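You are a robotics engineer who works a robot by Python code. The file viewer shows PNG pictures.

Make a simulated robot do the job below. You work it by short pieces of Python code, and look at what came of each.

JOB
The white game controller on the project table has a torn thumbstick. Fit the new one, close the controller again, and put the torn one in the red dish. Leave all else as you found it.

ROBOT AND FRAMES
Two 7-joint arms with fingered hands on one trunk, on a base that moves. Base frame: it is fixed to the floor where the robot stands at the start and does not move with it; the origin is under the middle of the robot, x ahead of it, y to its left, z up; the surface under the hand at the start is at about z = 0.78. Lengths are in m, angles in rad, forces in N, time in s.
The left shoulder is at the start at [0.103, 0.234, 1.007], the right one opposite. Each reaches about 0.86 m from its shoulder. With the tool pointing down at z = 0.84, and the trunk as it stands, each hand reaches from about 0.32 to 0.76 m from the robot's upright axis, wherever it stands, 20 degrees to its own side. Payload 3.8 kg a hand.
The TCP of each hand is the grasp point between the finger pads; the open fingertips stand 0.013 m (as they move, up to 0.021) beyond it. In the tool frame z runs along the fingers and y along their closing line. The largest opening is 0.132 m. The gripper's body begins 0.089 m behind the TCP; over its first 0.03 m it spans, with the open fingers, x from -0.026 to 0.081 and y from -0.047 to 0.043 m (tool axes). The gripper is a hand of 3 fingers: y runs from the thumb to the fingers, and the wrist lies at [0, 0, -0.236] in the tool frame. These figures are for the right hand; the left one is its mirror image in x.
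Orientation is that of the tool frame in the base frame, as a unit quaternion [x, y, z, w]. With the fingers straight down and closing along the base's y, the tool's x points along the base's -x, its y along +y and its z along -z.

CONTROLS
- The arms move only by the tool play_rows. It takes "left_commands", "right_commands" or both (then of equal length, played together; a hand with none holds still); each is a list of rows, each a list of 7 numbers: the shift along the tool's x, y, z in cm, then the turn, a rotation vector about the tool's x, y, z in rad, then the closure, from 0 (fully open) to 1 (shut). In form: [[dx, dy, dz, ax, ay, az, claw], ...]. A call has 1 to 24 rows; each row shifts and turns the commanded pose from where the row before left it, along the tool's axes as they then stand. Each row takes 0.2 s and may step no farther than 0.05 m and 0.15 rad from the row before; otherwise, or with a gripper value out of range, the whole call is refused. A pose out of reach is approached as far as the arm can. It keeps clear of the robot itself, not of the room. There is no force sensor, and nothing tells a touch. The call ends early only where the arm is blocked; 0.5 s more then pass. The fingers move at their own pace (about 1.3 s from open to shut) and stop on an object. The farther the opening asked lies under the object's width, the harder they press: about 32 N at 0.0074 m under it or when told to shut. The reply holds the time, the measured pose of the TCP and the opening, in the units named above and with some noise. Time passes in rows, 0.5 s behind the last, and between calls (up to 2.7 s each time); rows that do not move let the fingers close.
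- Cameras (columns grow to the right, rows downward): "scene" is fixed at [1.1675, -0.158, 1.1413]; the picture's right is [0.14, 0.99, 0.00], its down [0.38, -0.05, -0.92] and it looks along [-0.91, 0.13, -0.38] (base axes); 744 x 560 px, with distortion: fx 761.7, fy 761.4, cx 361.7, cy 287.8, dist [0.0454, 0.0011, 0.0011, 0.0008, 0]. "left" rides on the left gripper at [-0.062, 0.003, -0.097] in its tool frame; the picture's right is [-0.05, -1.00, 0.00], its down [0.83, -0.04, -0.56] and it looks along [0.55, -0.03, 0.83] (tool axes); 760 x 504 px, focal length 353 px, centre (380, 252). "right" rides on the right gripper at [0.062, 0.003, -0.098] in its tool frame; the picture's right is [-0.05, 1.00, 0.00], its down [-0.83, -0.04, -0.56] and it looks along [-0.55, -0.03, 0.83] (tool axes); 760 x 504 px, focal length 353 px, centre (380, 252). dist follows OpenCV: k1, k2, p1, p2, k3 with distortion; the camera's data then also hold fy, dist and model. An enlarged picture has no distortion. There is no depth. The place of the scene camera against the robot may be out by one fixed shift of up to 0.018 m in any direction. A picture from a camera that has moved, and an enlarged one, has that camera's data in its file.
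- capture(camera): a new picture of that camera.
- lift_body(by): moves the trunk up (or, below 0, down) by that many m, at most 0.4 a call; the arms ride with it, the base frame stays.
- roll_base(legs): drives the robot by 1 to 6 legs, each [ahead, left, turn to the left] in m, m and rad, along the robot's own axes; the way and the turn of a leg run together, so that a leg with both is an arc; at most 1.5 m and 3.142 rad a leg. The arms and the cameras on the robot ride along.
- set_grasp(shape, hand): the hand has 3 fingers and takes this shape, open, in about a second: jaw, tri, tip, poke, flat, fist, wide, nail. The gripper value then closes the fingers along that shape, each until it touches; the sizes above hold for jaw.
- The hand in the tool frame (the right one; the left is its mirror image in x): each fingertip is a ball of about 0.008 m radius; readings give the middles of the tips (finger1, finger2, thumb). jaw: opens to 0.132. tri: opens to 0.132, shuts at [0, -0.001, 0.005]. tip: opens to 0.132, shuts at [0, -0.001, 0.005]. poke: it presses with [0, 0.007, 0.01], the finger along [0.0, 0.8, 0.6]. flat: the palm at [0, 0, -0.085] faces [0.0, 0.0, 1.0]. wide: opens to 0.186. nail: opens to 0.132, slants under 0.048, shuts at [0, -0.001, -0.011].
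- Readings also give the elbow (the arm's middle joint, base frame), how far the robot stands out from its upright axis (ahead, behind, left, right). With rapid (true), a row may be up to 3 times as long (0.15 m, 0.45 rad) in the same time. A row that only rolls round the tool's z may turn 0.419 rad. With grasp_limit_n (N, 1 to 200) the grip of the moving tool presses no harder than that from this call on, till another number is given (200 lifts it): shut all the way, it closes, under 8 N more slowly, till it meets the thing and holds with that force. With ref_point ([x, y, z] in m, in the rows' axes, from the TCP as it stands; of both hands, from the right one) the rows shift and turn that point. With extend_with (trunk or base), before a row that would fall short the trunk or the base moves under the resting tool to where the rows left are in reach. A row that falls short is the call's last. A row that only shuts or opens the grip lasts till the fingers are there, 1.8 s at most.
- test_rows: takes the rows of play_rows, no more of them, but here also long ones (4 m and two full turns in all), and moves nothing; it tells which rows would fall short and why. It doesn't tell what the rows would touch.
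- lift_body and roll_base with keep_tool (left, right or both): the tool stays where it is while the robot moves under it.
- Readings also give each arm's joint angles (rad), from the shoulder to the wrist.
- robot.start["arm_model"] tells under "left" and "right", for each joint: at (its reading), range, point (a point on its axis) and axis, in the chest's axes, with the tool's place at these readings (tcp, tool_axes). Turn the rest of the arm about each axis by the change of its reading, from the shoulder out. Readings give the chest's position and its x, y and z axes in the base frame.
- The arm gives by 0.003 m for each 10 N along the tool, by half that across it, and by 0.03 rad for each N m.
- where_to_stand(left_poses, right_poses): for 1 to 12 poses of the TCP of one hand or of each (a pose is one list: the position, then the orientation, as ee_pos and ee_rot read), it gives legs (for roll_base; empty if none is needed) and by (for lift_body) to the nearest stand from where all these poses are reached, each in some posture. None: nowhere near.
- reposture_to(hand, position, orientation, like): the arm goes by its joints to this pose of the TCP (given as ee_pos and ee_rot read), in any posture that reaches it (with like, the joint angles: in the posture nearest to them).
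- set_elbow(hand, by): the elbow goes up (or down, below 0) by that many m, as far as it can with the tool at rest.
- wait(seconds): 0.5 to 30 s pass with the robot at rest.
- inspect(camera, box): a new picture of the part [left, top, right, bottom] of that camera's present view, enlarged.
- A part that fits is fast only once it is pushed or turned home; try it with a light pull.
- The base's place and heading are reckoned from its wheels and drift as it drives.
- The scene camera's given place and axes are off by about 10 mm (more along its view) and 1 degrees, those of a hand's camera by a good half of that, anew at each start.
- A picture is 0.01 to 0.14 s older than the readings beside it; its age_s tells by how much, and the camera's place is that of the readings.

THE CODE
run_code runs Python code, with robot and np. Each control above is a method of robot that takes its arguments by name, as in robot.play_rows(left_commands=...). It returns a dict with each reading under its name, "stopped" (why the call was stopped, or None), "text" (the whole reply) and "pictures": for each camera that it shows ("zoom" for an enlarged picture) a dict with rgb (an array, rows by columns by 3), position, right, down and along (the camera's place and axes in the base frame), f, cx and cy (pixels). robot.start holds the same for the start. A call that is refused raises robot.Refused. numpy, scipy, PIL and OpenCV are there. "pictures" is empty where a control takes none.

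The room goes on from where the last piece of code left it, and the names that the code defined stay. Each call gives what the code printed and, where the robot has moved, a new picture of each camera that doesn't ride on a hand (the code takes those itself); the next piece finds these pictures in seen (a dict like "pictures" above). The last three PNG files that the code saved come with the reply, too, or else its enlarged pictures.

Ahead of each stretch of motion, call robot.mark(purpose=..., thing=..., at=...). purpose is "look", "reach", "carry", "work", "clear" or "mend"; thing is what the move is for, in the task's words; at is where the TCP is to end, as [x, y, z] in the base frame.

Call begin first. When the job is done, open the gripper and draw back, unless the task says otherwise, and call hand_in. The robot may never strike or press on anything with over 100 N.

Request:
begin()

```text
The code runs in /workdir/runs/start0.
time: 0.0
left_ee_pos: [0.4975, 0.069, 0.9487]
left_ee_rot: [-0.001, 1.0, 0.0, 0.0]
left_opening: 0.1321
left_shape: jaw
left_fingertips: [[-0.0115, 0.0742, 0.0045], [0.0117, 0.0739, 0.0048], [0.0004, -0.0743, 0.0045]]
left_joint angles: [2.142, 0.846, -0.904, 1.655, -1.405, 1.997, -0.225]
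left_elbow: [0.4104, 0.3245, 1.0572]
right_ee_pos: [0.323, -0.1837, 1.0102]
right_ee_rot: [0.0, 1.0, 0.0, -0.001]
right_opening: 0.1317
right_shape: jaw
right_fingertips: [[0.0117, 0.0738, 0.0048], [-0.012, 0.0737, 0.005], [-0.0007, -0.0752, 0.0038]]
right_joint angles: [2.194, 1.302, -0.648, 2.222, 2.311, -2.011, 0.101]
right_elbow: [0.328, -0.4455, 1.1064]
trunk travel left (down, up): [-0.3, 0.182]
robot x, y, heading: [0.0028, 0.0032, -0.003]
stands out: [0.585, 0.289, 0.396, 0.52]
chest position: [0.0538, -0.0008, 1.0001]
chest axes: [[0.8433, 0.0, -0.5375], [0.0, 1.0, 0.0], [0.5375, 0.0, 0.8433]]
at 0 s; pictures: scene
```

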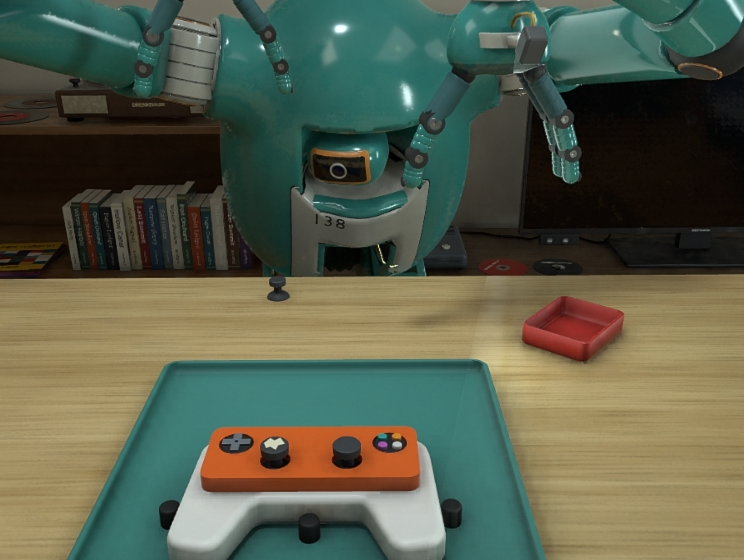

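```python
from PIL import Image
import json
print(robot.start.keys())
def save(p,name):
    Image.fromarray(np.asarray(p['rgb']).astype(np.uint8)).save(name)
def info(p):
    return {k:(np.round(v,4).tolist() if not isinstance(v,str) and v is not None else v) for k,v in p.items() if k!='rgb'}
S0=robot.start['pictures']['scene']
print(info(S0))
r=robot.capture(camera='left'); print(r['text']); L0=r['pictures']['left']; save(L0,'l0.png'); print(info(L0))
r=robot.capture(camera='right'); R0=r['pictures']['right']; save(R0,'r0.png'); print(info(R0))
r=robot.inspect(camera='scene',box=[140,380,480,560]); Z0=r['pictures']['zoom']; save(Z0,'z0.png'); print(info(Z0))
print(robot.start['arm_model'])
```

```text
dict_keys(['stopped', 'text', 'time', 'left_ee_pos', 'left_ee_rot', 'left_opening', 'left_shape', 'left_fingertips', 'left_joint angles', 'left_elbow', 'right_ee_pos', 'right_ee_rot', 'right_opening', 'right_shape', 'right_fingertips', 'right_joint angles', 'right_elbow', 'trunk travel left (down, up)', 'robot x, y, heading', 'stands out', 'chest position', 'chest axes', 'pictures', 'arm_model'])
{'position': [1.1675, -0.158, 1.1413], 'right': [0.1429, 0.9897, 0.0], 'down': [0.3795, -0.0548, -0.9236], 'along': [-0.9141, 0.132, -0.3834], 'f': 761.7, 'cx': 361.7, 'cy': 287.8, 'fy': 761.4, 'dist': [0.0454, 0.0011, 0.0011, 0.0008, 0.0], 'model': 'radial', 'age_s': 0.019}
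taken
{'position': [0.5594, 0.073, 1.045], 'right': [0.0524, -0.9986, 0.0013], 'down': [-0.8306, -0.0429, 0.5552], 'along': [-0.5544, -0.0303, -0.8317], 'f': 352.6, 'cx': 380.0, 'cy': 252.0, 'age_s': 0.037}
{'position': [0.2598, -0.1802, 1.1078], 'right': [0.0527, 0.9986, 0.0016], 'down': [0.8298, -0.0446, 0.5562], 'along': [0.5555, -0.028, -0.831], 'f': 352.6, 'cx': 380.0, 'cy': 252.0, 'age_s': 0.042}
{'position': [1.1675, -0.158, 1.1413], 'right': [0.1429, 0.9897, 0.0], 'down': [0.3795, -0.0548, -0.9236], 'along': [-0.9141, 0.132, -0.3834], 'f': 1672.4, 'cx': 484.8, 'cy': -68.7, 'age_s': 0.019}
{'left': {'at': [2.14134, 0.84666, -0.90338, 1.65544, -1.40499, 1.99753, -0.22462], 'range': [[-1.15192, 2.96706], [-0.40143, 2.56563], [-2.56563, 2.56563], [0.03491, 2.51327], [-2.86234, 2.86234], [-2.00713, 2.00713], [-3.00197, 3.00197]], 'point': [[0.02, 0.1739, 0.0], [0.0372, 0.2336, 0.03], [0.1067, 0.2685, 0.0875], [0.2692, 0.3243, 0.2367], [0.2856, 0.2483, 0.2991], [0.2752, 0.0687, 0.3918], [0.3047, 0.0687, 0.3454]], 'axis': [[0.0, -0.9553, -0.2955], [-0.5401, -0.2487, 0.804], [-0.719, -0.3603, -0.5944], [0.695, -0.3611, -0.6218], [0.0514, 0.8875, -0.458], [0.8221, 0.2228, 0.524], [-0.5375, 0.0, 0.8433]], 'slides': [False, False, False, False, False, False, False], 'tcp': [0.4022, 0.0687, 0.1925], 'tool_axes': [[-0.8433, -0.0001, -0.5375], [-0.0001, 1.0, 0.0], [0.5375, 0.0, -0.8433]]}, 'right': {'at': [2.19423, 1.30271, -0.64804, 2.22128, 2.31099, -2.0101, 0.10193], 'range': [[-1.15192, 2.96706], [-0.40143, 2.56563], [-2.56563, 2.56563], [0.03491, 2.51327], [-2.86234, 2.86234], [-2.00713, 2.00713], [-3.00197, 3.00197]], 'point': [[0.02, -0.1739, 0.0], [0.0366, -0.2334, 0.0309], [0.0788, -0.3023, 0.084], [0.1758, -0.4456, 0.2318], [0.156, -0.3661, 0.2886], [0.094, -0.1839,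 0.3511], [0.1236, -0.1839, 0.3047]], 'axis': [[0.0, -0.9553, 0.2955], [0.5839, -0.2399, -0.7756], [0.4368, -0.7124, 0.5492], [-0.898, -0.381, 0.22], [-0.3063, 0.9004, 0.309], [0.8389, 0.1018, 0.5347], [0.5375, 0.0, -0.8432]], 'slides': [False, False, False, False, False, False, False], 'tcp': [0.2211, -0.1839, 0.1518], 'tool_axes': [[-0.8432, 0.0, -0.5375], [0.0, 1.0, 0.0], [0.5375, 0.0, -0.8432]]}}
at 0 s; pictures: l0.png, r0.png, z0.png
```

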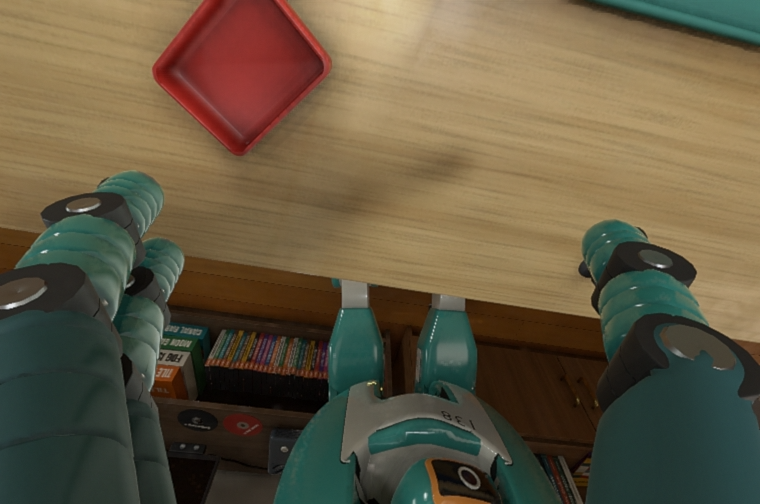

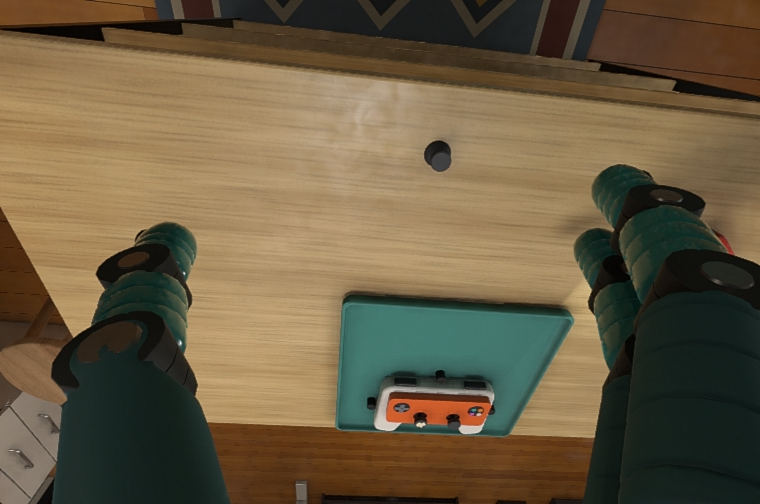

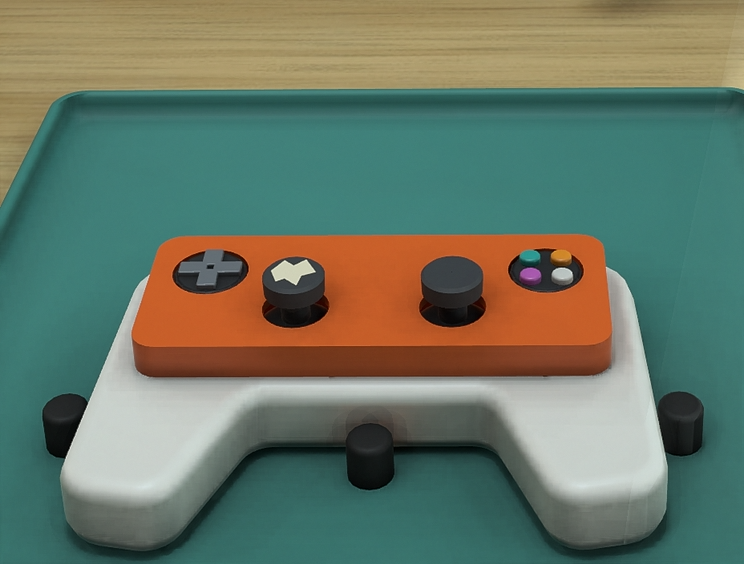

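```python
r=robot.inspect(camera='scene',box=[215,410,339,503]); Z1=r['pictures']['zoom']; save(Z1,'z1.png'); print(info(Z1))
r=robot.inspect(camera='scene',box=[230,255,330,330]); Z2=r['pictures']['zoom']; save(Z2,'z2.png'); print(info(Z2))
r=robot.inspect(camera='right',box=[360,350,510,450]); Z3=r['pictures']['zoom']; save(Z3,'z3.png'); print(info(Z3))
```

```text
{'position': [1.1675, -0.158, 1.1413], 'right': [0.1429, 0.9897, 0.0], 'down': [0.3795, -0.0548, -0.9236], 'along': [-0.9141, 0.132, -0.3834], 'f': 4584.9, 'cx': 880.4, 'cy': -729.6, 'age_s': 0.019}
{'position': [1.1675, -0.158, 1.1413], 'right': [0.1429, 0.9897, 0.0], 'down': [0.3795, -0.0548, -0.9236], 'along': [-0.9141, 0.132, -0.3834], 'f': 5675.6, 'cx': 980.1, 'cy': 247.3, 'age_s': 0.019}
{'position': [0.2598, -0.1802, 1.1078], 'right': [0.0527, 0.9986, 0.0016], 'down': [0.8298, -0.0446, 0.5562], 'along': [0.5555, -0.028, -0.831], 'f': 1777.1, 'cx': 102.8, 'cy': -493.9, 'age_s': 0.042}
at 0 s; pictures: z1.png, z2.png, z3.png
```

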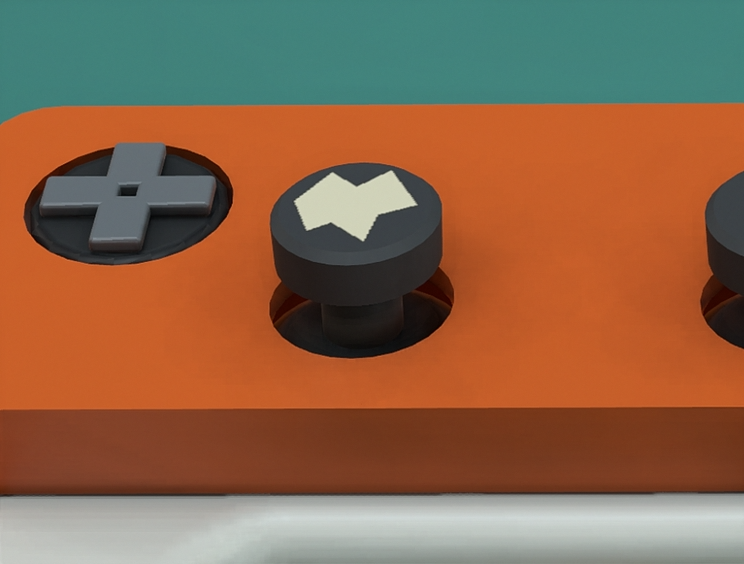

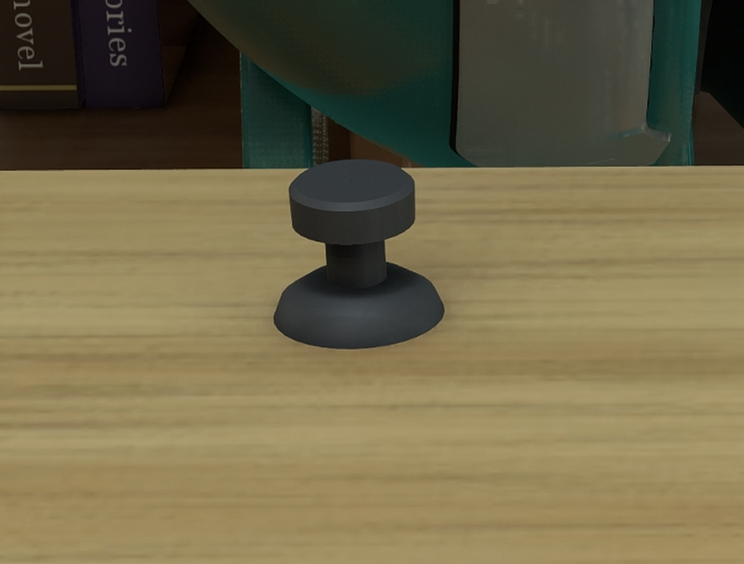

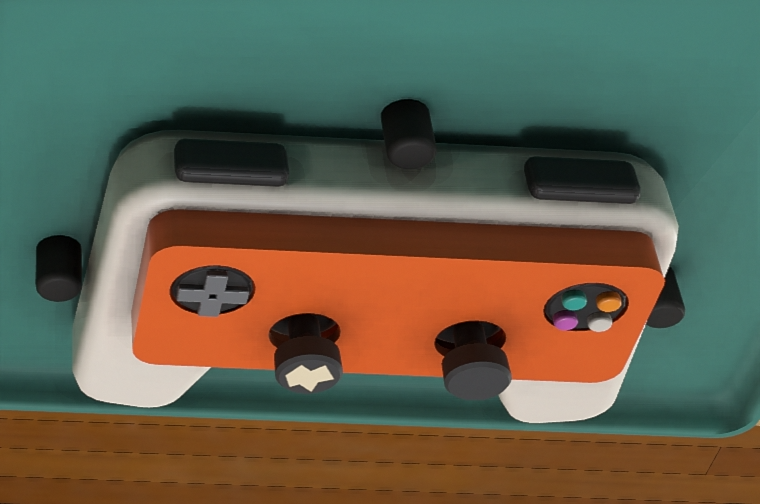

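```python
import cv2
from scipy.spatial.transform import Rotation as Rot
def ray(p,u,v):
    if p.get('dist') is not None:
        K=np.array([[p['f'],0,p['cx']],[0,p.get('fy',p['f']),p['cy']],[0,0,1]])
        x,y=cv2.undistortPoints(np.array([[[u,v]]],float),K,np.array(p['dist'],float))[0,0]
    else:
        x,y=(u-p['cx'])/p['f'],(v-p['cy'])/p['f']
    d=np.array(p['along'])+x*np.array(p['right'])+y*np.array(p['down'])
    return np.array(p['position'],float),d/np.linalg.norm(d)
def onz(p,u,v,z):
    o,d=ray(p,u,v); return o+d*(z-o[2])/d[2]
def tri(*obs):
    A=np.zeros((3,3));b=np.zeros(3);rs=[]
    for p,u,v in obs:
        o,d=ray(p,u,v); M=np.eye(3)-np.outer(d,d);A+=M;b+=M@o;rs.append((o,M))
    X=np.linalg.solve(A,b)
    return X,[float(np.linalg.norm(M@(X-o))) for o,M in rs]
def proj(p,X):
    d=np.array(X)-np.array(p['position']); x=d@np.array(p['right']);y=d@np.array(p['down']);z=d@np.array(p['along'])
    x/=z;y/=z
    if p.get('dist') is not None:
        k1,k2,p1,p2,k3=p['dist'];r2=x*x+y*y;g=1+k1*r2+k2*r2*r2+k3*r2**3
        x,y=x*g+2*p1*x*y+p2*(r2+2*x*x),y*g+p1*(r2+2*y*y)+2*p2*x*y
    return np.array([p['cx']+p['f']*x,p['cy']+p.get('fy',p['f'])*y])
np.set_printoptions(precision=4,suppress=True)
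print('torn top',tri((Z0,294,272),(Z3,309,377)))
print('good top',tri((Z0,452,272),(Z3,477,381)))
print('dpad',tri((Z0,210,266),(Z3,213,297)))
print('teal',tri((Z0,529,256),(Z3,574,301)))
print('white',tri((Z0,562,274),(Z3,600,324)))
print('peg -y',tri((Z0,65,405),(Z3,58,283)))
r=robot.inspect(camera='right',box=[400,125,480,185]); Z4=r['pictures']['zoom']; save(Z4,'z4.png'); print(info(Z4))
print('new top',tri((Z2,352,183),(R0,441,161)))
print('new base',tri((Z2,359,312),(R0,438,153)))
print('tray corner',tri((S0,167,363),(R0,345,298)),tri((S0,485,362),(R0,571,312)))
r=robot.inspect(camera='scene',box=[505,280,645,380]); Z5=r['pictures']['zoom']; save(Z5,'z5.png'); print(info(Z5))
r=robot.inspect(camera='left',box=[540,210,660,320]); Z6=r['pictures']['zoom']; save(Z6,'z6.png'); print(info(Z6))
```

```text
torn top (array([ 0.7205, -0.1513,  0.8421]), [0.0025336487080360693, 0.0025336487080360576])
good top (array([ 0.7264, -0.1041,  0.8412]), [0.0006338621330730764, 0.0006338621330730408])
dpad (array([ 0.6987, -0.1771,  0.8321]), [0.003542072243105488, 0.0035420722431054124])
teal (array([ 0.7068, -0.077 ,  0.8314]), [0.00020260600790301467, 0.00020260600790307533])
white (array([ 0.7185, -0.0684,  0.8312]), [0.0005662028074356073, 0.0005662028074356882])
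peg -y (array([ 0.731 , -0.2219,  0.8065]), [0.004465574066266305, 0.004465574066266318])
{'position': [0.2598, -0.1802, 1.1078], 'right': [0.0527, 0.9986, 0.0016], 'down': [0.8298, -0.0446, 0.5562], 'along': [0.5555, -0.028, -0.831], 'f': 2961.9, 'cx': -124.0, 'cy': 1066.8, 'age_s': 0.042}
new top (array([ 0.3631, -0.1361,  0.8205]), [0.001997982150830357, 0.0019979821508303865])
new base (array([ 0.3633, -0.1358,  0.7993]), [0.0021316640897015644, 0.0021316640897016026])
tray corner (array([ 0.5235, -0.24  ,  0.8056]), [0.006723449326254237, 0.0067234493262541516]) (array([0.5643, 0.0382, 0.8029]), [0.007400083133653174, 0.007400083133652974])
{'position': [1.1675, -0.158, 1.1413], 'right': [0.1429, 0.9897, 0.0], 'down': [0.3795, -0.0548, -0.9236], 'along': [-0.9141, 0.132, -0.3834], 'f': 4093.8, 'cx': -767.9, 'cy': 56.3, 'age_s': 0.019}
{'position': [0.5594, 0.073, 1.045], 'right': [0.0524, -0.9986, 0.0013], 'down': [-0.8306, -0.0429, 0.5552], 'along': [-0.5544, -0.0303, -0.8317], 'f': 1615.6, 'cx': -628.0, 'cy': 192.4, 'age_s': 0.037}
at 0 s; pictures: z4.png, z5.png, z6.png
```

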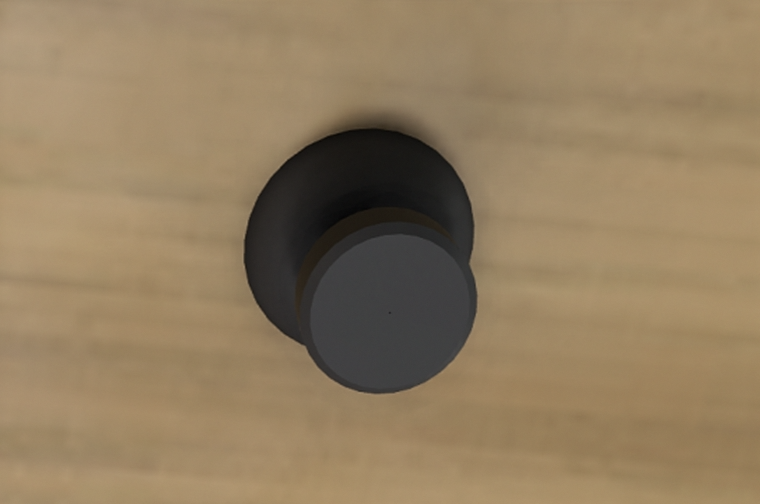

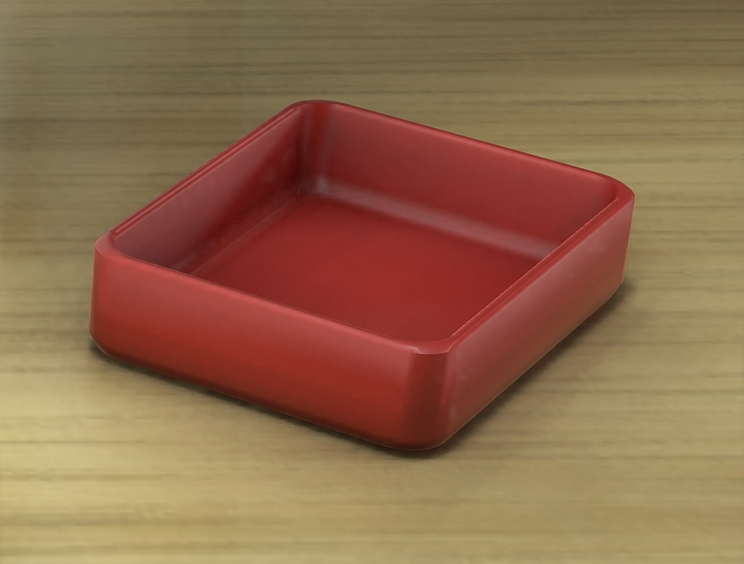

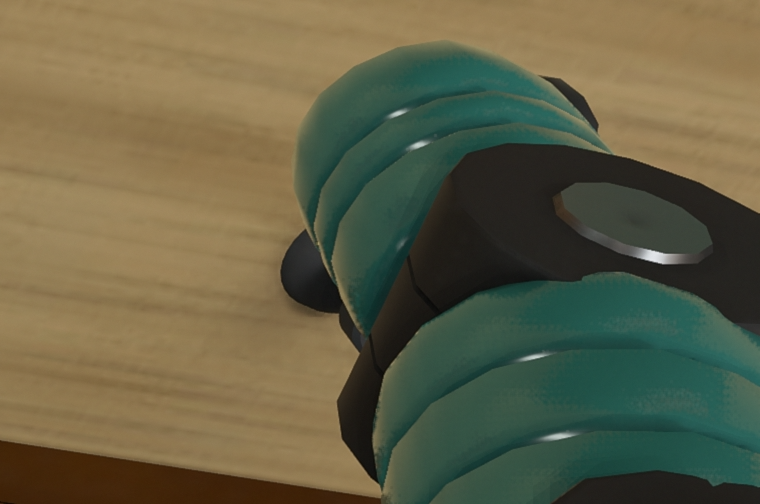

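```python
st=robot.start
def tipsW(r,h):
    R=Rot.from_quat(r[h+'_ee_rot']).as_matrix(); return np.array(r[h+'_ee_pos'])+np.array(r[h+'_fingertips'])@R.T
for h in('left','right'):
    for t in tipsW(st,h): print(h,t,proj(S0,t))
r=robot.inspect(camera='scene',box=[390,90,600,220]); Z7=r['pictures']['zoom']
r=robot.inspect(camera='scene',box=[110,0,320,130]); Z8=r['pictures']['zoom']
def overlay(p,pts,name,rad=None):
    im=np.asarray(p['rgb']).astype(np.uint8).copy()
    for X in pts:
        u,v=proj(p,X); 
        if abs(u)>5000 or abs(v)>5000: continue
        d=np.linalg.norm(np.array(X)-np.array(p['position']))
        cv2.circle(im,(int(round(u*16)),int(round(v*16))),int(16*(p['f']*rad/d if rad else 2)),(255,255,0),1,cv2.LINE_AA,4)
    Image.fromarray(im).save(name)
overlay(Z7,tipsW(st,'left'),'z7.png',0.008); overlay(Z8,tipsW(st,'right'),'z8.png',0.008)
overlay(R0,tipsW(st,'right'),'r0o.png',0.008)
for z in (0.78,0.79,0.80):
    print(z,'edge',onz(R0,100,42,z),onz(R0,700,110,z),onz(L0,100,245,z),onz(L0,560,310,z),onz(S0,100,277,z),onz(S0,650,274,z))
```

```text
left [0.5089 0.1432 0.9442] [579.3301 197.8752]
left [0.4857 0.1429 0.9439] [569.213  191.6808]
left [ 0.4972 -0.0053  0.9442] [421.2676 201.0284]
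right [ 0.3113 -0.1099  1.0054] [293.8923 104.5089]
right [ 0.335  -0.11    1.0052] [295.1738 108.2908]
right [ 0.3237 -0.2589  1.0064] [153.3898 108.2714]
0.78 edge [ 0.2653 -0.404   0.78  ] [0.3435 0.0987 0.78  ] [0.3774 0.3128 0.78  ] [ 0.3214 -0.123   0.78  ] [ 0.2225 -0.3588  0.78  ] [0.3128 0.3395 0.78  ]
0.79 edge [ 0.2651 -0.3972  0.79  ] [0.341  0.0901 0.79  ] [0.3843 0.3038 0.79  ] [ 0.3304 -0.1156  0.79  ] [ 0.2487 -0.3532  0.79  ] [0.3365 0.3258 0.79  ]
0.8 edge [ 0.2649 -0.3904  0.8   ] [0.3384 0.0816 0.8   ] [0.3911 0.2947 0.8   ] [ 0.3394 -0.1082  0.8   ] [ 0.2748 -0.3477  0.8   ] [0.3601 0.312  0.8   ]
at 0 s; pictures: z7.png, z8.png, r0o.png
```

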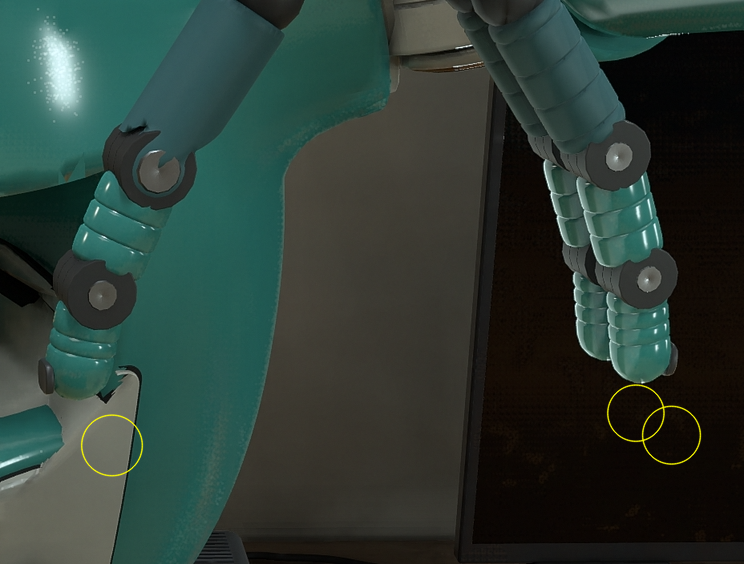

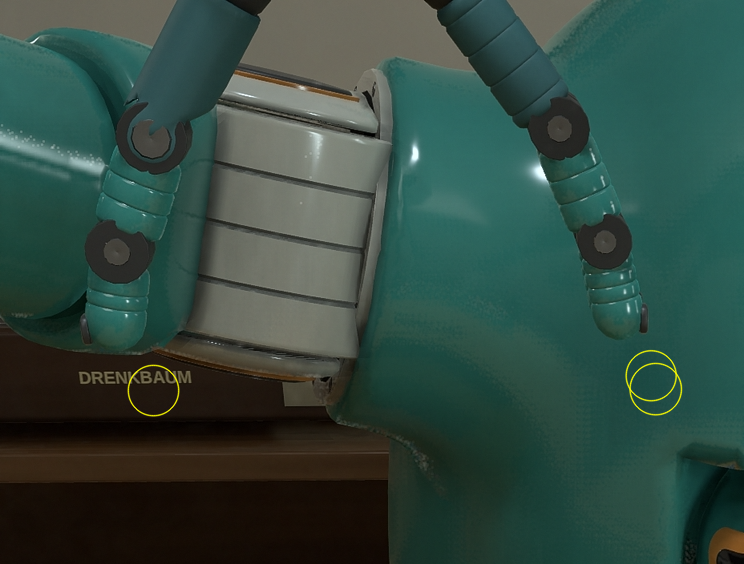

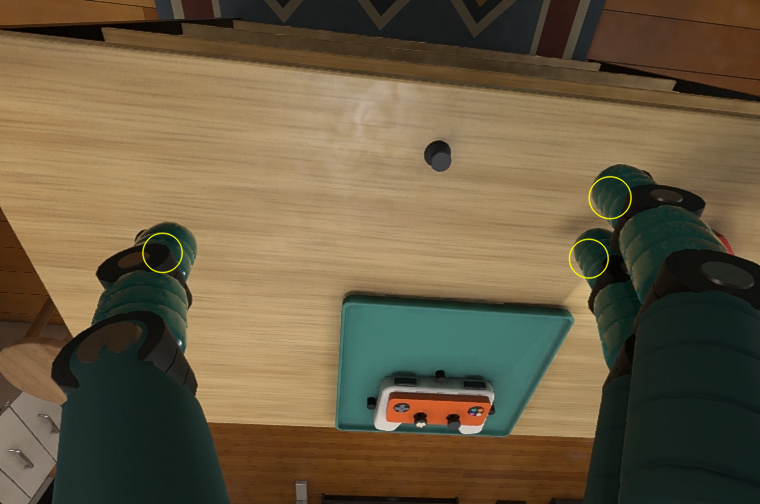

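```python
from scipy.optimize import least_squares
def corr(p,c):
    # c: rotvec(3) + trans(3) in the camera's own axes
    M=np.array([p['right'],p['down'],p['along']],float).T
    U,_,Vt=np.linalg.svd(M); M=U@Vt
    M2=M@Rot.from_rotvec(c[:3]).as_matrix()
    q=dict(p); q['position']=np.array(p['position'])+M@c[3:]; q['right'],q['down'],q['along']=M2.T
    return q
r=robot.inspect(camera='left',box=[130,0,360,170]); Z9=r['pictures']['zoom']; save(Z9,'z9.png'); print(info(Z9))
r=robot.inspect(camera='right',box=[320,275,590,454]); Z10=r['pictures']['zoom']; save(Z10,'z10.png'); print(info(Z10))
r=robot.inspect(camera='scene',box=[325,410,449,503]); Z11=r['pictures']['zoom']; save(Z11,'z11.png'); print(info(Z11))
```

```text
{'position': [0.5594, 0.073, 1.045], 'right': [0.0524, -0.9986, 0.0013], 'down': [-0.8306, -0.0429, 0.5552], 'along': [-0.5544, -0.0303, -0.8317], 'f': 1045.4, 'cx': 780.2, 'cy': 747.1, 'age_s': 0.037}
{'position': [0.2598, -0.1802, 1.1078], 'right': [0.0527, 0.9986, 0.0016], 'down': [0.8298, -0.0446, 0.5562], 'along': [0.5555, -0.028, -0.831], 'f': 992.5, 'cx': 168.9, 'cy': -64.7, 'age_s': 0.042}
{'position': [1.1675, -0.158, 1.1413], 'right': [0.1429, 0.9897, 0.0], 'down': [0.3795, -0.0548, -0.9236], 'along': [-0.9141, 0.132, -0.3834], 'f': 4578.8, 'cx': 220.5, 'cy': -728.5, 'age_s': 0.019}
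at 0 s; pictures: z9.png, z10.png, z11.png
```

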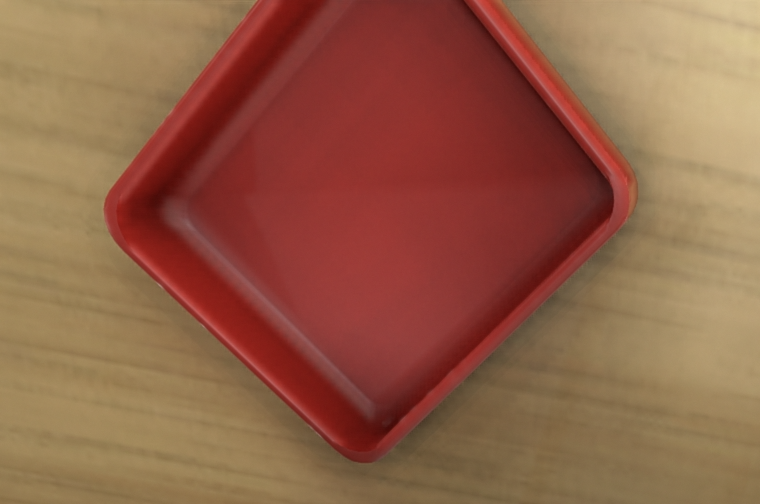

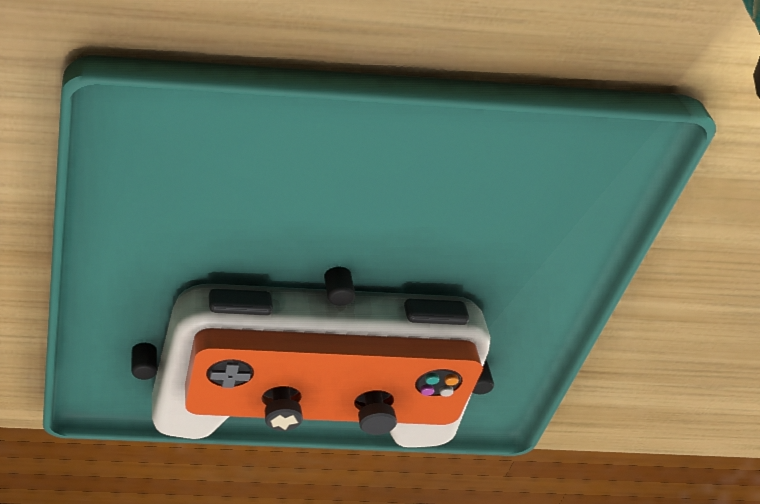

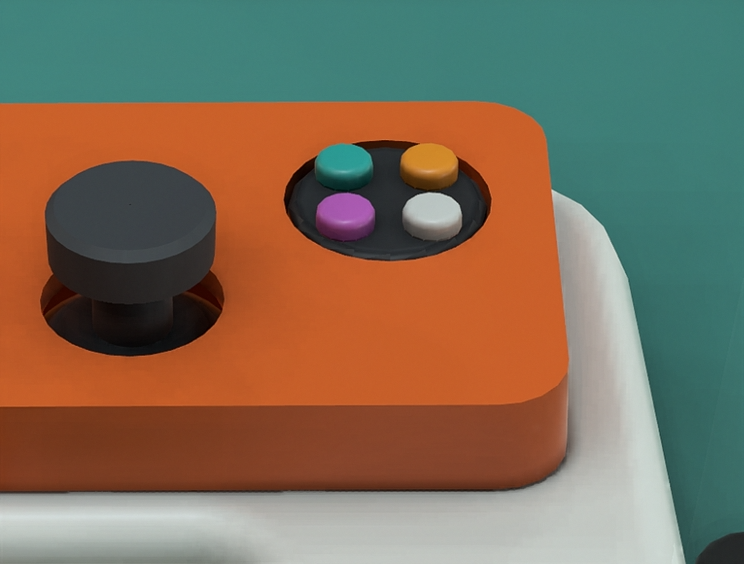

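```python
OBS=[] # (cam, pic, name, u, v, sigma in mm at the thing)
def ob(cam,p,name,u,v,s=0.4): OBS.append((cam,p,name,u,v,s))
FIX={}
ob('scene',Z1,'torn',357,207);ob('scene',Z11,'good',130,205);ob('scene',Z1,'dpad',129,191)
ob('scene',Z11,'teal',344,158);ob('scene',Z11,'orange',430,158);ob('scene',Z11,'magenta',346,209);ob('scene',Z11,'white',432,208)
ob('scene',Z2,'new',352,181);ob('scene',Z2,'newbase',359,315,0.8)
ob('right',Z4,'new',389,313);ob('right',Z4,'newbase',359,246,0.8)
for n,u,v in [('torn',309,377),('good',477,381),('dpad',213,297),('teal',574,302),('orange',610,303),('magenta',565,323),('white',600,325)]: ob('right',Z3,n,u,v,0.5)
for n,u,v in [('dA',103,243),('dB',313,103),('dC',627,193)]: ob('scene',Z5,n,u,v,1.5)
for n,u,v in [('dA',622,190),('dB',362,456),('dC',111,210)]: ob('left',Z9,n,u,v,1.5)
ob('scene',Z0,'trA',66,96,2);ob('right',Z10,'trA',70,82,2);ob('scene',S0,'trB',483,362,2);ob('right',Z10,'trB',709,120,2)
tl=tipsW(st,'left');tr=tipsW(st,'right')
for n,X,p,u,v in [('l1',tl[0],Z7,639,352),('l2',tl[1],Z7,604,331),('lt',tl[2],Z7,81,367),('r2',tr[1],Z8,615,313),('rt',tr[2],Z8,118,326)]:
    FIX[n]=X; ob('scene',p,n,u,v,1.5)
CAMS=['scene','left','right']
def solve(extra=None,verbose=True,init={}):
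    names=sorted({o[2] for o in OBS}-set(FIX))
    X0=[]
    for n in names:
        X0.append(init[n] if n in init else tri(*[(o[1],o[3],o[4]) for o in OBS if o[2]==n])[0])
    x0=np.r_[np.zeros(18),np.ravel(X0)]
    def unpack(x): return {c:x[6*i:6*i+6] for i,c in enumerate(CAMS)},{**FIX,**{n:x[18+3*i:21+3*i] for i,n in enumerate(names)}}
    def f(x):
        C,P=unpack(x);res=[]
        for cam,p,n,u,v,s in OBS:
            q=corr(p,C[cam]);d=np.linalg.norm(P[n]-q['position'])
            res+=list((proj(q,P[n])-[u,v])/p['f']*d*1000/s)
        res+=list(C['scene'][:3]/0.015)+list(C['scene'][3:]/0.014)
        for c in('left','right'): res+=list(C[c][:3]/0.008)+list(C[c][3:]/0.004)
        if extra: res+=extra(C,P)
        return np.array(res)
    s=least_squares(f,x0,x_scale=0.01); C,P=unpack(s.x)
    cov=np.linalg.inv(s.jac.T@s.jac); sd=np.sqrt(np.diag(cov))
    if verbose:
        print('cost',s.cost)
        for i,c in enumerate(CAMS): print(c,C[c],sd[6*i:6*i+6])
        for i,n in enumerate(names): print(n,P[n],sd[18+3*i:21+3*i])
    return C,P
def ex(C,P):
    return [(P['torn'][2]-P['good'][2])/0.0002,(P['teal'][2]-P['white'][2])/0.0003,(P['orange'][2]-P['magenta'][2])/0.0003,(P['teal'][2]-P['orange'][2])/0.0003,
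      (P['dA'][2]-P['dB'][2])/0.001,(P['dA'][2]-P['dC'][2])/0.001,(P['trA'][2]-P['trB'][2])/0.001,(P['new'][0]-P['newbase'][0])/0.0005,(P['new'][1]-P['newbase'][1])/0.0005]
C,P=solve(ex)
zt=P['newbase'][2]
print('edge',[onz(corr(p,C[c]),u,v,zt) for c,p,u,v in [('right',R0,100,42),('right',R0,700,110),('left',L0,100,245),('left',L0,560,310),('scene',S0,100,277),('scene',S0,650,274)]])
```

```text
cost 5.9484931829040235
scene [-0.0076  0.0031  0.0069  0.0061  0.0147  0.0022] [0.0079 0.0059 0.0037 0.0049 0.006  0.0034]
left [-0.0003  0.0007  0.0021  0.0013 -0.0001  0.0009] [0.0079 0.0072 0.0077 0.0026 0.0037 0.0035]
right [-0.003   0.0051  0.0057 -0.0015  0.0012 -0.0015] [0.0064 0.0057 0.0059 0.0023 0.0037 0.0033]
dA [0.5333 0.1016 0.8046] [0.0046 0.0023 0.003 ]
dB [0.4758 0.1642 0.8044] [0.0055 0.0029 0.0031]
dC [0.5248 0.2063 0.8044] [0.0048 0.0034 0.003 ]
dpad [ 0.7188 -0.1736  0.8234] [0.0031 0.0023 0.0029]
good [ 0.7483 -0.1006  0.8339] [0.0031 0.0024 0.0029]
magenta [ 0.7382 -0.0745  0.8235] [0.0031 0.0023 0.0028]
new [ 0.3732 -0.1301  0.8019] [0.004  0.0011 0.0018]
newbase [ 0.3732 -0.1301  0.7798] [0.004  0.0012 0.0021]
orange [ 0.7294 -0.0629  0.8234] [0.0032 0.0023 0.0028]
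teal [ 0.7281 -0.0729  0.8235] [0.0032 0.0023 0.0028]
torn [ 0.7419 -0.1479  0.834 ] [0.0031 0.0024 0.0029]
trA [ 0.5434 -0.2355  0.7949] [0.0041 0.0022 0.0025]
trB [0.5854 0.0432 0.7947] [0.0041 0.0022 0.0025]
white [ 0.7397 -0.0646  0.8235] [0.0031 0.0023 0.0028]
edge [array([ 0.266 , -0.4034,  0.7798]), array([0.3464, 0.1031, 0.7798]), array([0.3781, 0.3103, 0.7798]), array([ 0.321 , -0.1242,  0.7798]), array([ 0.2782, -0.3398,  0.7798]), array([0.3755, 0.3163, 0.7798])]
at 0 s; pictures: none, as the robot has not moved
```

```python
def cs(p): return corr(p,C['scene'])
def cr(p): return corr(p,C['right'])
def cl(p): return corr(p,C['left'])
ey=P['good']-P['torn'];ey[2]=0;print('stick spacing',np.linalg.norm(ey));ey/=np.linalg.norm(ey);ex_=np.array([ey[1],-ey[0],0]);print('yaw',np.degrees(np.arctan2(ex_[1],ex_[0])))
mid=(P['good']+P['torn'])/2
def loc(X): d=X-mid; return np.array([d@ex_,d@ey,X[2]])
# plate top: the hole centres must be below the stick centres
for z in (0.819,0.820,0.821,0.822,0.823):
    print(z,'hole',loc(onz(cs(Z1),362,303,z)),loc(onz(cs(Z11),132,301,z)),'R',loc(onz(cr(Z3),305,331,z)))
zp=0.8215
print('back edge',[loc(onz(cs(p),u,v,zp)) for p,u,v in[(Z1,100,105),(Z1,700,103),(Z11,450,101)]])
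print('front edge',[loc(onz(cs(p),u,v,zp)) for p,u,v in[(Z1,50,409),(Z1,700,407),(Z11,480,404)]])
print('ends',[loc(onz(cs(p),u,v,zp)) for p,u,v in[(Z11,550,160),(Z11,567,340),(Z0,155,255),(Z0,135,325)]])
print('R edges',[loc(onz(cr(Z3),u,v,zp)) for u,v in[(180,246),(630,267),(160,365),(590,381),(140,300),(645,325)]])
fe=onz(cs(Z1),362,408,zp);o,d=ray(cs(Z1),362,493);t=((fe-o)@ex_)/(d@ex_);print('plate bottom',o+t*d)
for p,X,w,n in[(Z1,P['torn'],442-271,'cap'),(Z1,P['torn']-[0,0,.012],454-270,'hole'),(Z1,P['torn']-[0,0,.012],403-321,'neck'),(Z2,P['new'],415-289,'newcap'),(Z2,P['newbase'],444-274,'skirt')]:
    q=cs(p);print(n,w/p['f']*((X-q['position'])@q['along']))
print('dish centre',(P['dA']+P['dC'])/2, np.linalg.norm(P['dA']-P['dB']),np.linalg.norm(P['dC']-P['dB']))
def quat(yaw,tilt=(0,0,0)):
    return (Rot.from_rotvec(tilt)*Rot.from_euler('z',yaw)*Rot.from_quat([0,1,0,0])).as_quat()
def pose(X,q): return [float(v) for v in list(X)+list(q)]
yw=np.arctan2(ex_[1],ex_[0])
for h in('left','right'):
  for dy in(0,np.pi/2,-np.pi/2,np.pi):
    try:
        r=robot.where_to_stand(**{h+'_poses':[pose([0.74,-0.125,0.82],quat(yw+dy)),pose([0.74,-0.125,0.89],quat(yw+dy))]}); print(h,dy,r['text'])
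    except Exception as e: print(e)
```

```text
stick spacing 0.047741392951165605
yaw -7.6698393487764776
0.819 hole [-0.0034 -0.0244  0.819 ] [-0.0026  0.0239  0.819 ] R [ 0.0026 -0.023   0.819 ]
0.82 hole [-0.002  -0.0242  0.82  ] [-0.0012  0.0239  0.82  ] R [ 0.0009 -0.0234  0.82  ]
0.821 hole [-0.0006 -0.0241  0.821 ] [0.0002 0.024  0.821 ] R [-0.0007 -0.0237  0.821 ]
0.822 hole [ 0.0008 -0.0239  0.822 ] [0.0016 0.024  0.822 ] R [-0.0024 -0.024   0.822 ]
0.823 hole [ 0.0022 -0.0237  0.823 ] [0.0029 0.024  0.823 ] R [-0.004  -0.0244  0.823 ]
back edge [array([-0.0403, -0.0588,  0.8215]), array([-0.0391,  0.0129,  0.8215]), array([-0.0384,  0.0619,  0.8215])]
front edge [array([ 0.0185, -0.0559,  0.8215]), array([0.0197, 0.0141, 0.8215]), array([0.0203, 0.0615, 0.8215])]
ends [array([-0.0257,  0.0728,  0.8215]), array([0.0091, 0.0719, 0.8215]), array([-0.0295, -0.0718,  0.8215]), array([ 0.0076, -0.0717,  0.8215])]
R edges [array([-0.0396, -0.0636,  0.8215]), array([-0.0381,  0.0614,  0.8215]), array([ 0.0184, -0.0635,  0.8215]), array([0.0187, 0.0635, 0.8215]), array([-0.0137, -0.0722,  0.8215]), array([-0.0108,  0.0726,  0.8215])]
plate bottom [ 0.7609 -0.1494  0.8103]
cap 0.018894822887459514
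hole 0.02051927582811486
neck 0.009144459879920753
newcap 0.019033084935014353
skirt 0.025936975331635134
dish centre [0.5291 0.154  0.8045] 0.08498234724651099 0.0645806321548931
left 0 legs: [[0.525, -0.9, 0.0]]
by: 0.0
left 1.5707963267948966 legs: [[0.525, -0.9, 0.0]]
by: 0.0
left -1.5707963267948966 legs: [[0.525, -0.9, 0.0]]
by: 0.0
left 3.141592653589793 legs: [[0.525, -0.9, 0.0]]
by: 0.0
right 0 legs: [[0.75, 0.675, 0.0], [0.0, 0.0, -0.262]]
by: 0.0
right 1.5707963267948966 legs: [[0.75, 0.675, 0.0], [0.0, 0.0, -0.262]]
by: 0.0
right -1.5707963267948966 legs: [[0.75, 0.675, 0.0], [0.0, 0.0, -0.262]]
by: 0.0
right 3.141592653589793 legs: [[0.75, 0.675, 0.0], [0.0, 0.0, -0.262]]
by: 0.0
at 0 s; pictures: scene
```

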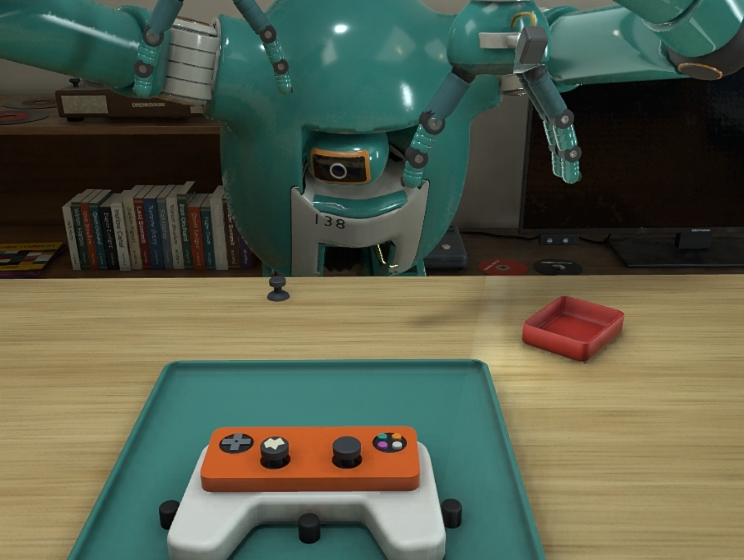

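```python
r=robot.inspect(camera='left',box=[230,230,590,470]); save(r['pictures']['zoom'],'a1.png')
r=robot.inspect(camera='right',box=[0,0,380,200]); save(r['pictures']['zoom'],'a2.png')
r=robot.inspect(camera='right',box=[380,0,760,200]); save(r['pictures']['zoom'],'a3.png')
CUR={h:(np.array(st[h+'_ee_pos']),Rot.from_quat(st[h+'_ee_rot'])) for h in('left','right')}
def row(p0,R0_,p1,R1,claw):
    return [float(v) for v in list(R0_.inv().apply(np.array(p1)-p0)*100)+list((R0_.inv()*R1).as_rotvec())+[claw]]
def Rt(yaw,tilt=(0,0,0)): return Rot.from_quat(quat(yaw,tilt))
for h in('right','left'):
  for dy in(0,np.pi/2,-np.pi/2,np.pi*.99):
    p0,Rr=CUR[h]
    try:
        r=robot.test_rows(**{h+'_commands':[row(p0,Rr,[0.74,-0.125,0.82],Rt(yw+dy),0)]}); print(h,round(dy,2),r['text'])
    except Exception as e: print(e)
```

```text
right 0 right hand would fall short: row 1 (row 1: the arm is stretched; short by 0.029 m and 0.0 rad; no clear posture reaches the last pose from here; it does with the base 0.1 m ahead and 0.0 to the left; it does with the tool turned by [0.314, -0.419, 0.0] rad about the base axes; with extend_with the robot looks for a place from which the rows are in reach)
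right fingertips at the last pose, as now bent (base frame): [[0.739, -0.05, 0.817], [0.762, -0.053, 0.817], [0.731, -0.2, 0.818]]
right 1.57 right hand would fall short: row 1 (row 1: the arm is stretched; short by 0.029 m and 0.087 rad; no clear posture reaches the last pose from here; it does with the base 0.1 m ahead and 0.0 to the left; it does with the tool turned by [-0.07, -0.524, 0.0] rad about the base axes; with extend_with the robot looks for a place from which the rows are in reach)
right fingertips at the last pose, as now bent (base frame): [[0.666, -0.127, 0.816], [0.669, -0.103, 0.816], [0.815, -0.135, 0.818]]
right -1.57 right hand would fall short: row 1 (row 1: the arm is stretched; short by 0.029 m and 0.105 rad; no clear posture reaches the last pose from here; it does with the base 0.1 m ahead and 0.0 to the left; it does with the tool turned by [0.314, -0.419, 0.0] rad about the base axes; with extend_with the robot looks for a place from which the rows are in reach)
right fingertips at the last pose, as now bent (base frame): [[0.815, -0.123, 0.817], [0.812, -0.147, 0.817], [0.666, -0.115, 0.817]]
right 3.11 right hand would fall short: row 1 (row 1: joint 7 at its end (1 is at the shoulder); short by 0.115 m and 0.75 rad; no clear posture reaches the last pose from here; it does with the base 0.1 m ahead and 0.0 to the left; it does with the tool turned by [0.297, -0.419, 0.0] rad about the base axes; with extend_with the robot looks for a place from which the rows are in reach)
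right fingertips at the last pose, as now bent (base frame): [[0.74, -0.2, 0.817], [0.717, -0.196, 0.816], [0.753, -0.051, 0.818]]
left 0 left hand would fall short: row 1 (row 1: the arm is stretched; short by 0.126 m and 0.052 rad; no clear posture reaches the last pose from here; it does with the base 0.2 m ahead and 0.0 to the left; with extend_with the robot looks for a place from which the rows are in reach)
left fingertips at the last pose, as now bent (base frame): [[0.762, -0.054, 0.814], [0.738, -0.051, 0.814], [0.73, -0.2, 0.815]]
left 1.57 left hand would fall short: row 1 (row 1: the arm is stretched; short by 0.126 m and 0.541 rad; no clear posture reaches the last pose from here; it does with the base 0.2 m ahead and 0.0 to the left; with extend_with the robot looks for a place from which the rows are in reach)
left fingertips at the last pose, as now bent (base frame): [[0.668, -0.104, 0.814], [0.665, -0.128, 0.814], [0.814, -0.136, 0.815]]
left -1.57 left hand would fall short: row 1 (row 1: the arm is stretched; short by 0.126 m and 0.646 rad; no clear posture reaches the last pose from here; it does with the base 0.2 m ahead and 0.0 to the left; with extend_with the robot looks for a place from which the rows are in reach)
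left fingertips at the last pose, as now bent (base frame): [[0.812, -0.148, 0.814], [0.815, -0.124, 0.814], [0.666, -0.116, 0.815]]
left 3.11 left hand would fall short: row 1 (row 1: the arm is stretched; short by 0.127 m and 1.117 rad; no clear posture reaches the last pose from here; it does with the base 0.2 m ahead and 0.0 to the left; with extend_with the robot looks for a place from which the rows are in reach)
left fingertips at the last pose, as now bent (base frame): [[0.716, -0.197, 0.814], [0.739, -0.201, 0.814], [0.752, -0.052, 0.815]]
at 0 s; pictures: scene, a1.png, a2.png, a3.png
```

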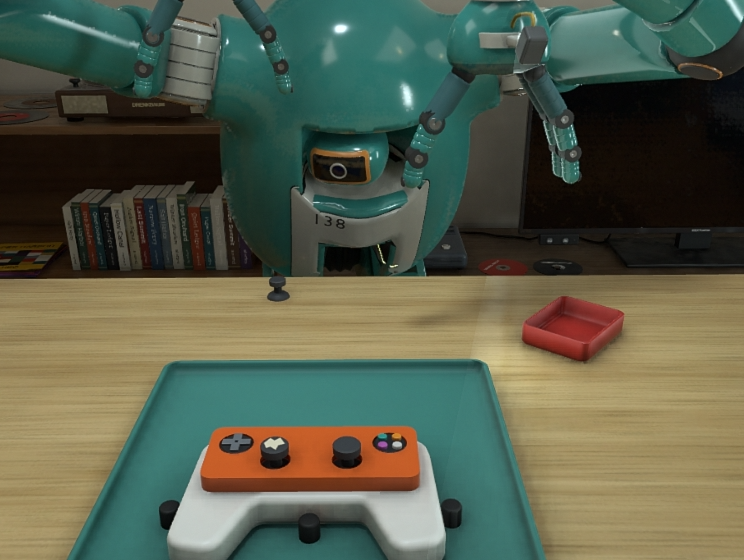

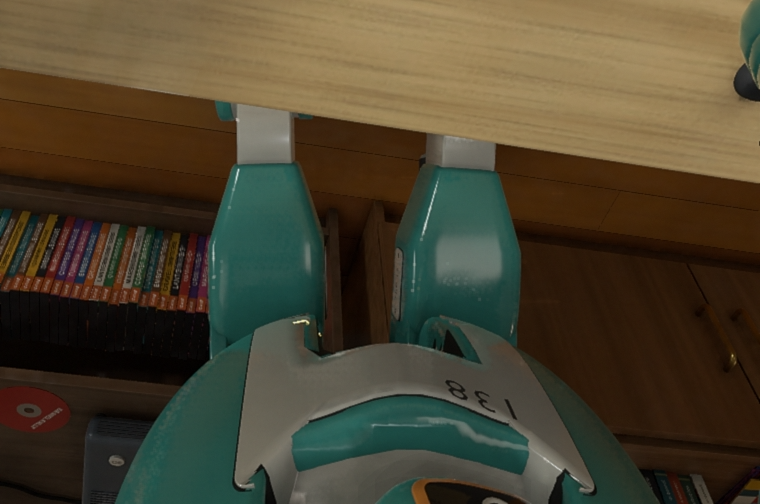

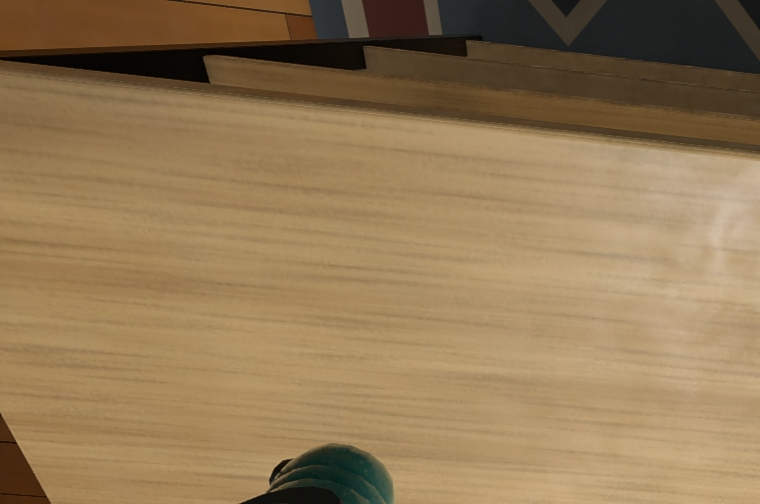

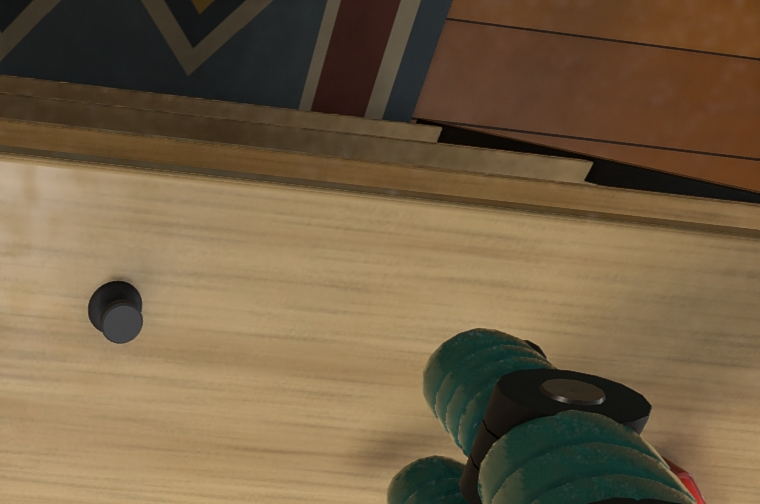

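```python
import time
print('side edge',onz(cr(R0),0,207,0.78),onz(cr(R0),66,330,0.78),'far edge',onz(cr(R0),215,422,0.78),onz(cr(R0),590,436,0.78))
for x in (0.68,0.70,0.72,0.74,0.76,0.78):
    t=time.time()
    r=robot.where_to_stand(right_poses=[pose([x,-0.125,0.82],quat(yw))]); print('R',x,r['text'].replace('\n',' '),round(time.time()-t,1))
for x in (0.70,0.74,0.78):
    r=robot.where_to_stand(left_poses=[pose([x,0.25,0.82],quat(yw))]); print('L',x,r['text'].replace('\n',' '))
for x in (0.58,0.62,0.66,0.70,0.74):
    r=robot.where_to_stand(left_poses=[pose([x,-0.125,0.82],quat(yw))]); print('L-',x,r['text'].replace('\n',' '))
```

```text
side edge [ 0.4025 -0.5774  0.78  ] [ 0.5799 -0.6082  0.78  ] far edge [ 0.8044 -0.4824  0.78  ] [0.8931 0.1559 0.78  ]
R 0.68 legs: [] by: 0.0 0.5
R 0.7 legs: [[0.75, 0.675, 0.0], [0.0, 0.0, -0.262]] by: 0.0 0.4
R 0.72 legs: [[0.75, 0.675, 0.0], [0.0, 0.0, -0.262]] by: 0.0 0.5
R 0.74 legs: [[0.75, 0.675, 0.0], [0.0, 0.0, -0.262]] by: 0.0 0.5
R 0.76 legs: [[0.75, 0.675, 0.0], [0.0, 0.0, -0.262]] by: 0.0 0.5
R 0.78 legs: [[0.75, 0.675, 0.0], [0.0, 0.0, -0.262]] by: 0.0 0.5
L 0.7 legs: [[0.075, 0.525, 0.0], [0.0, 0.0, -1.047]] by: 0.0
L 0.74 legs: [[0.075, 0.45, 0.0], [0.0, 0.0, -1.571]] by: 0.0
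L 0.78 legs: [[0.075, 0.45, 0.0], [0.0, 0.0, -1.571]] by: 0.0
L- 0.58 legs: [[0.525, -0.9, 0.0], [0.0, 0.0, 0.262]] by: 0.0
L- 0.62 legs: [[0.525, -0.9, 0.0], [0.0, 0.0, 0.262]] by: 0.0
L- 0.66 legs: [[0.525, -0.9, 0.0]] by: 0.0
L- 0.7 legs: [[0.525, -0.9, 0.0]] by: 0.0
L- 0.74 legs: [[0.525, -0.9, 0.0]] by: 0.0
at 0 s; pictures: scene
```

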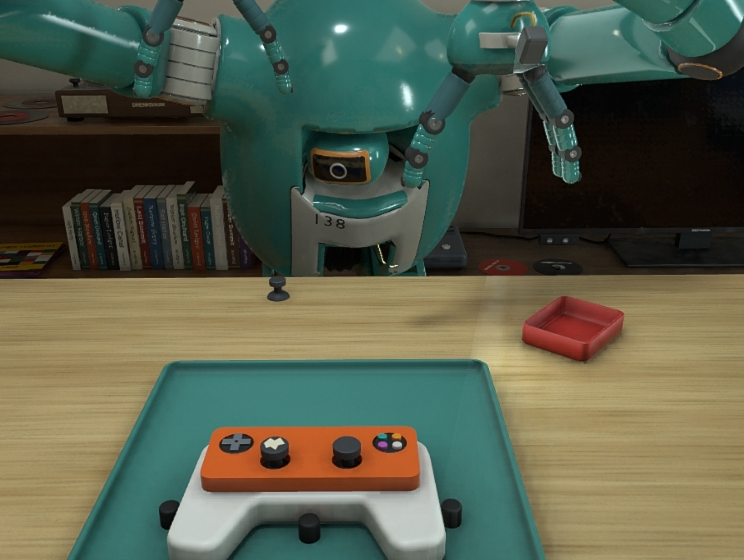

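```python
r=robot.inspect(camera='left',box=[315,260,485,372]); A1=r['pictures']['zoom']; save(A1,'a1.png')
r=robot.inspect(camera='scene',box=[200,100,490,300]); A2=r['pictures']['zoom']; save(A2,'a2.png')
r=robot.inspect(camera='left',box=[270,360,540,504]); A3=r['pictures']['zoom']; save(A3,'a3.png')
print('138',tri((cs(S0),330,222),(cl(L0),456,417)))
print('lens',tri((cs(S0),339,171),(cl(L0),469,478)))
for u,v in[(150,0),(300,0),(400,0),(500,0),(600,0),(750,0),(240,19),(600,61)]: print(u,v,onz(cr(R0),u,v,0))
for u,v in[(340,283),(355,283),(447,296)]:
    for z in(0,0.1,0.3,0.5): print(u,v,onz(cl(L0),u,v,z))
```

```text
138 (array([ 0.1467, -0.0457,  0.7917]), [6.908234916253363e-05, 6.908234916245971e-05])
lens (array([ 0.1811, -0.0365,  0.8753]), [0.0018336269088509083, 0.0018336269088507732])
150 0 [ 0.1979 -0.7556  0.    ]
300 0 [ 0.2186 -0.3744  0.    ]
400 0 [ 0.2325 -0.1189  0.    ]
500 0 [0.2465 0.1376 0.    ]
600 0 [0.2605 0.3952 0.    ]
750 0 [0.2817 0.7836 0.    ]
240 19 [ 0.2502 -0.5383  0.    ]
600 61 [0.4017 0.4362 0.    ]
340 283 [-0.2856  0.1767  0.    ]
340 283 [-0.2047  0.1667  0.1   ]
340 283 [-0.0429  0.1465  0.3   ]
340 283 [0.1189 0.1264 0.5   ]
355 283 [-0.2829  0.1201  0.    ]
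355 283 [-0.2022  0.1154  0.1   ]
355 283 [-0.041   0.1062  0.3   ]
355 283 [0.1203 0.0969 0.5   ]
447 296 [-0.3301 -0.2379  0.    ]
447 296 [-0.2449 -0.2082  0.1   ]
447 296 [-0.0746 -0.1489  0.3   ]
447 296 [ 0.0957 -0.0896  0.5   ]
at 0 s; pictures: a1.png, a2.png, a3.png
```

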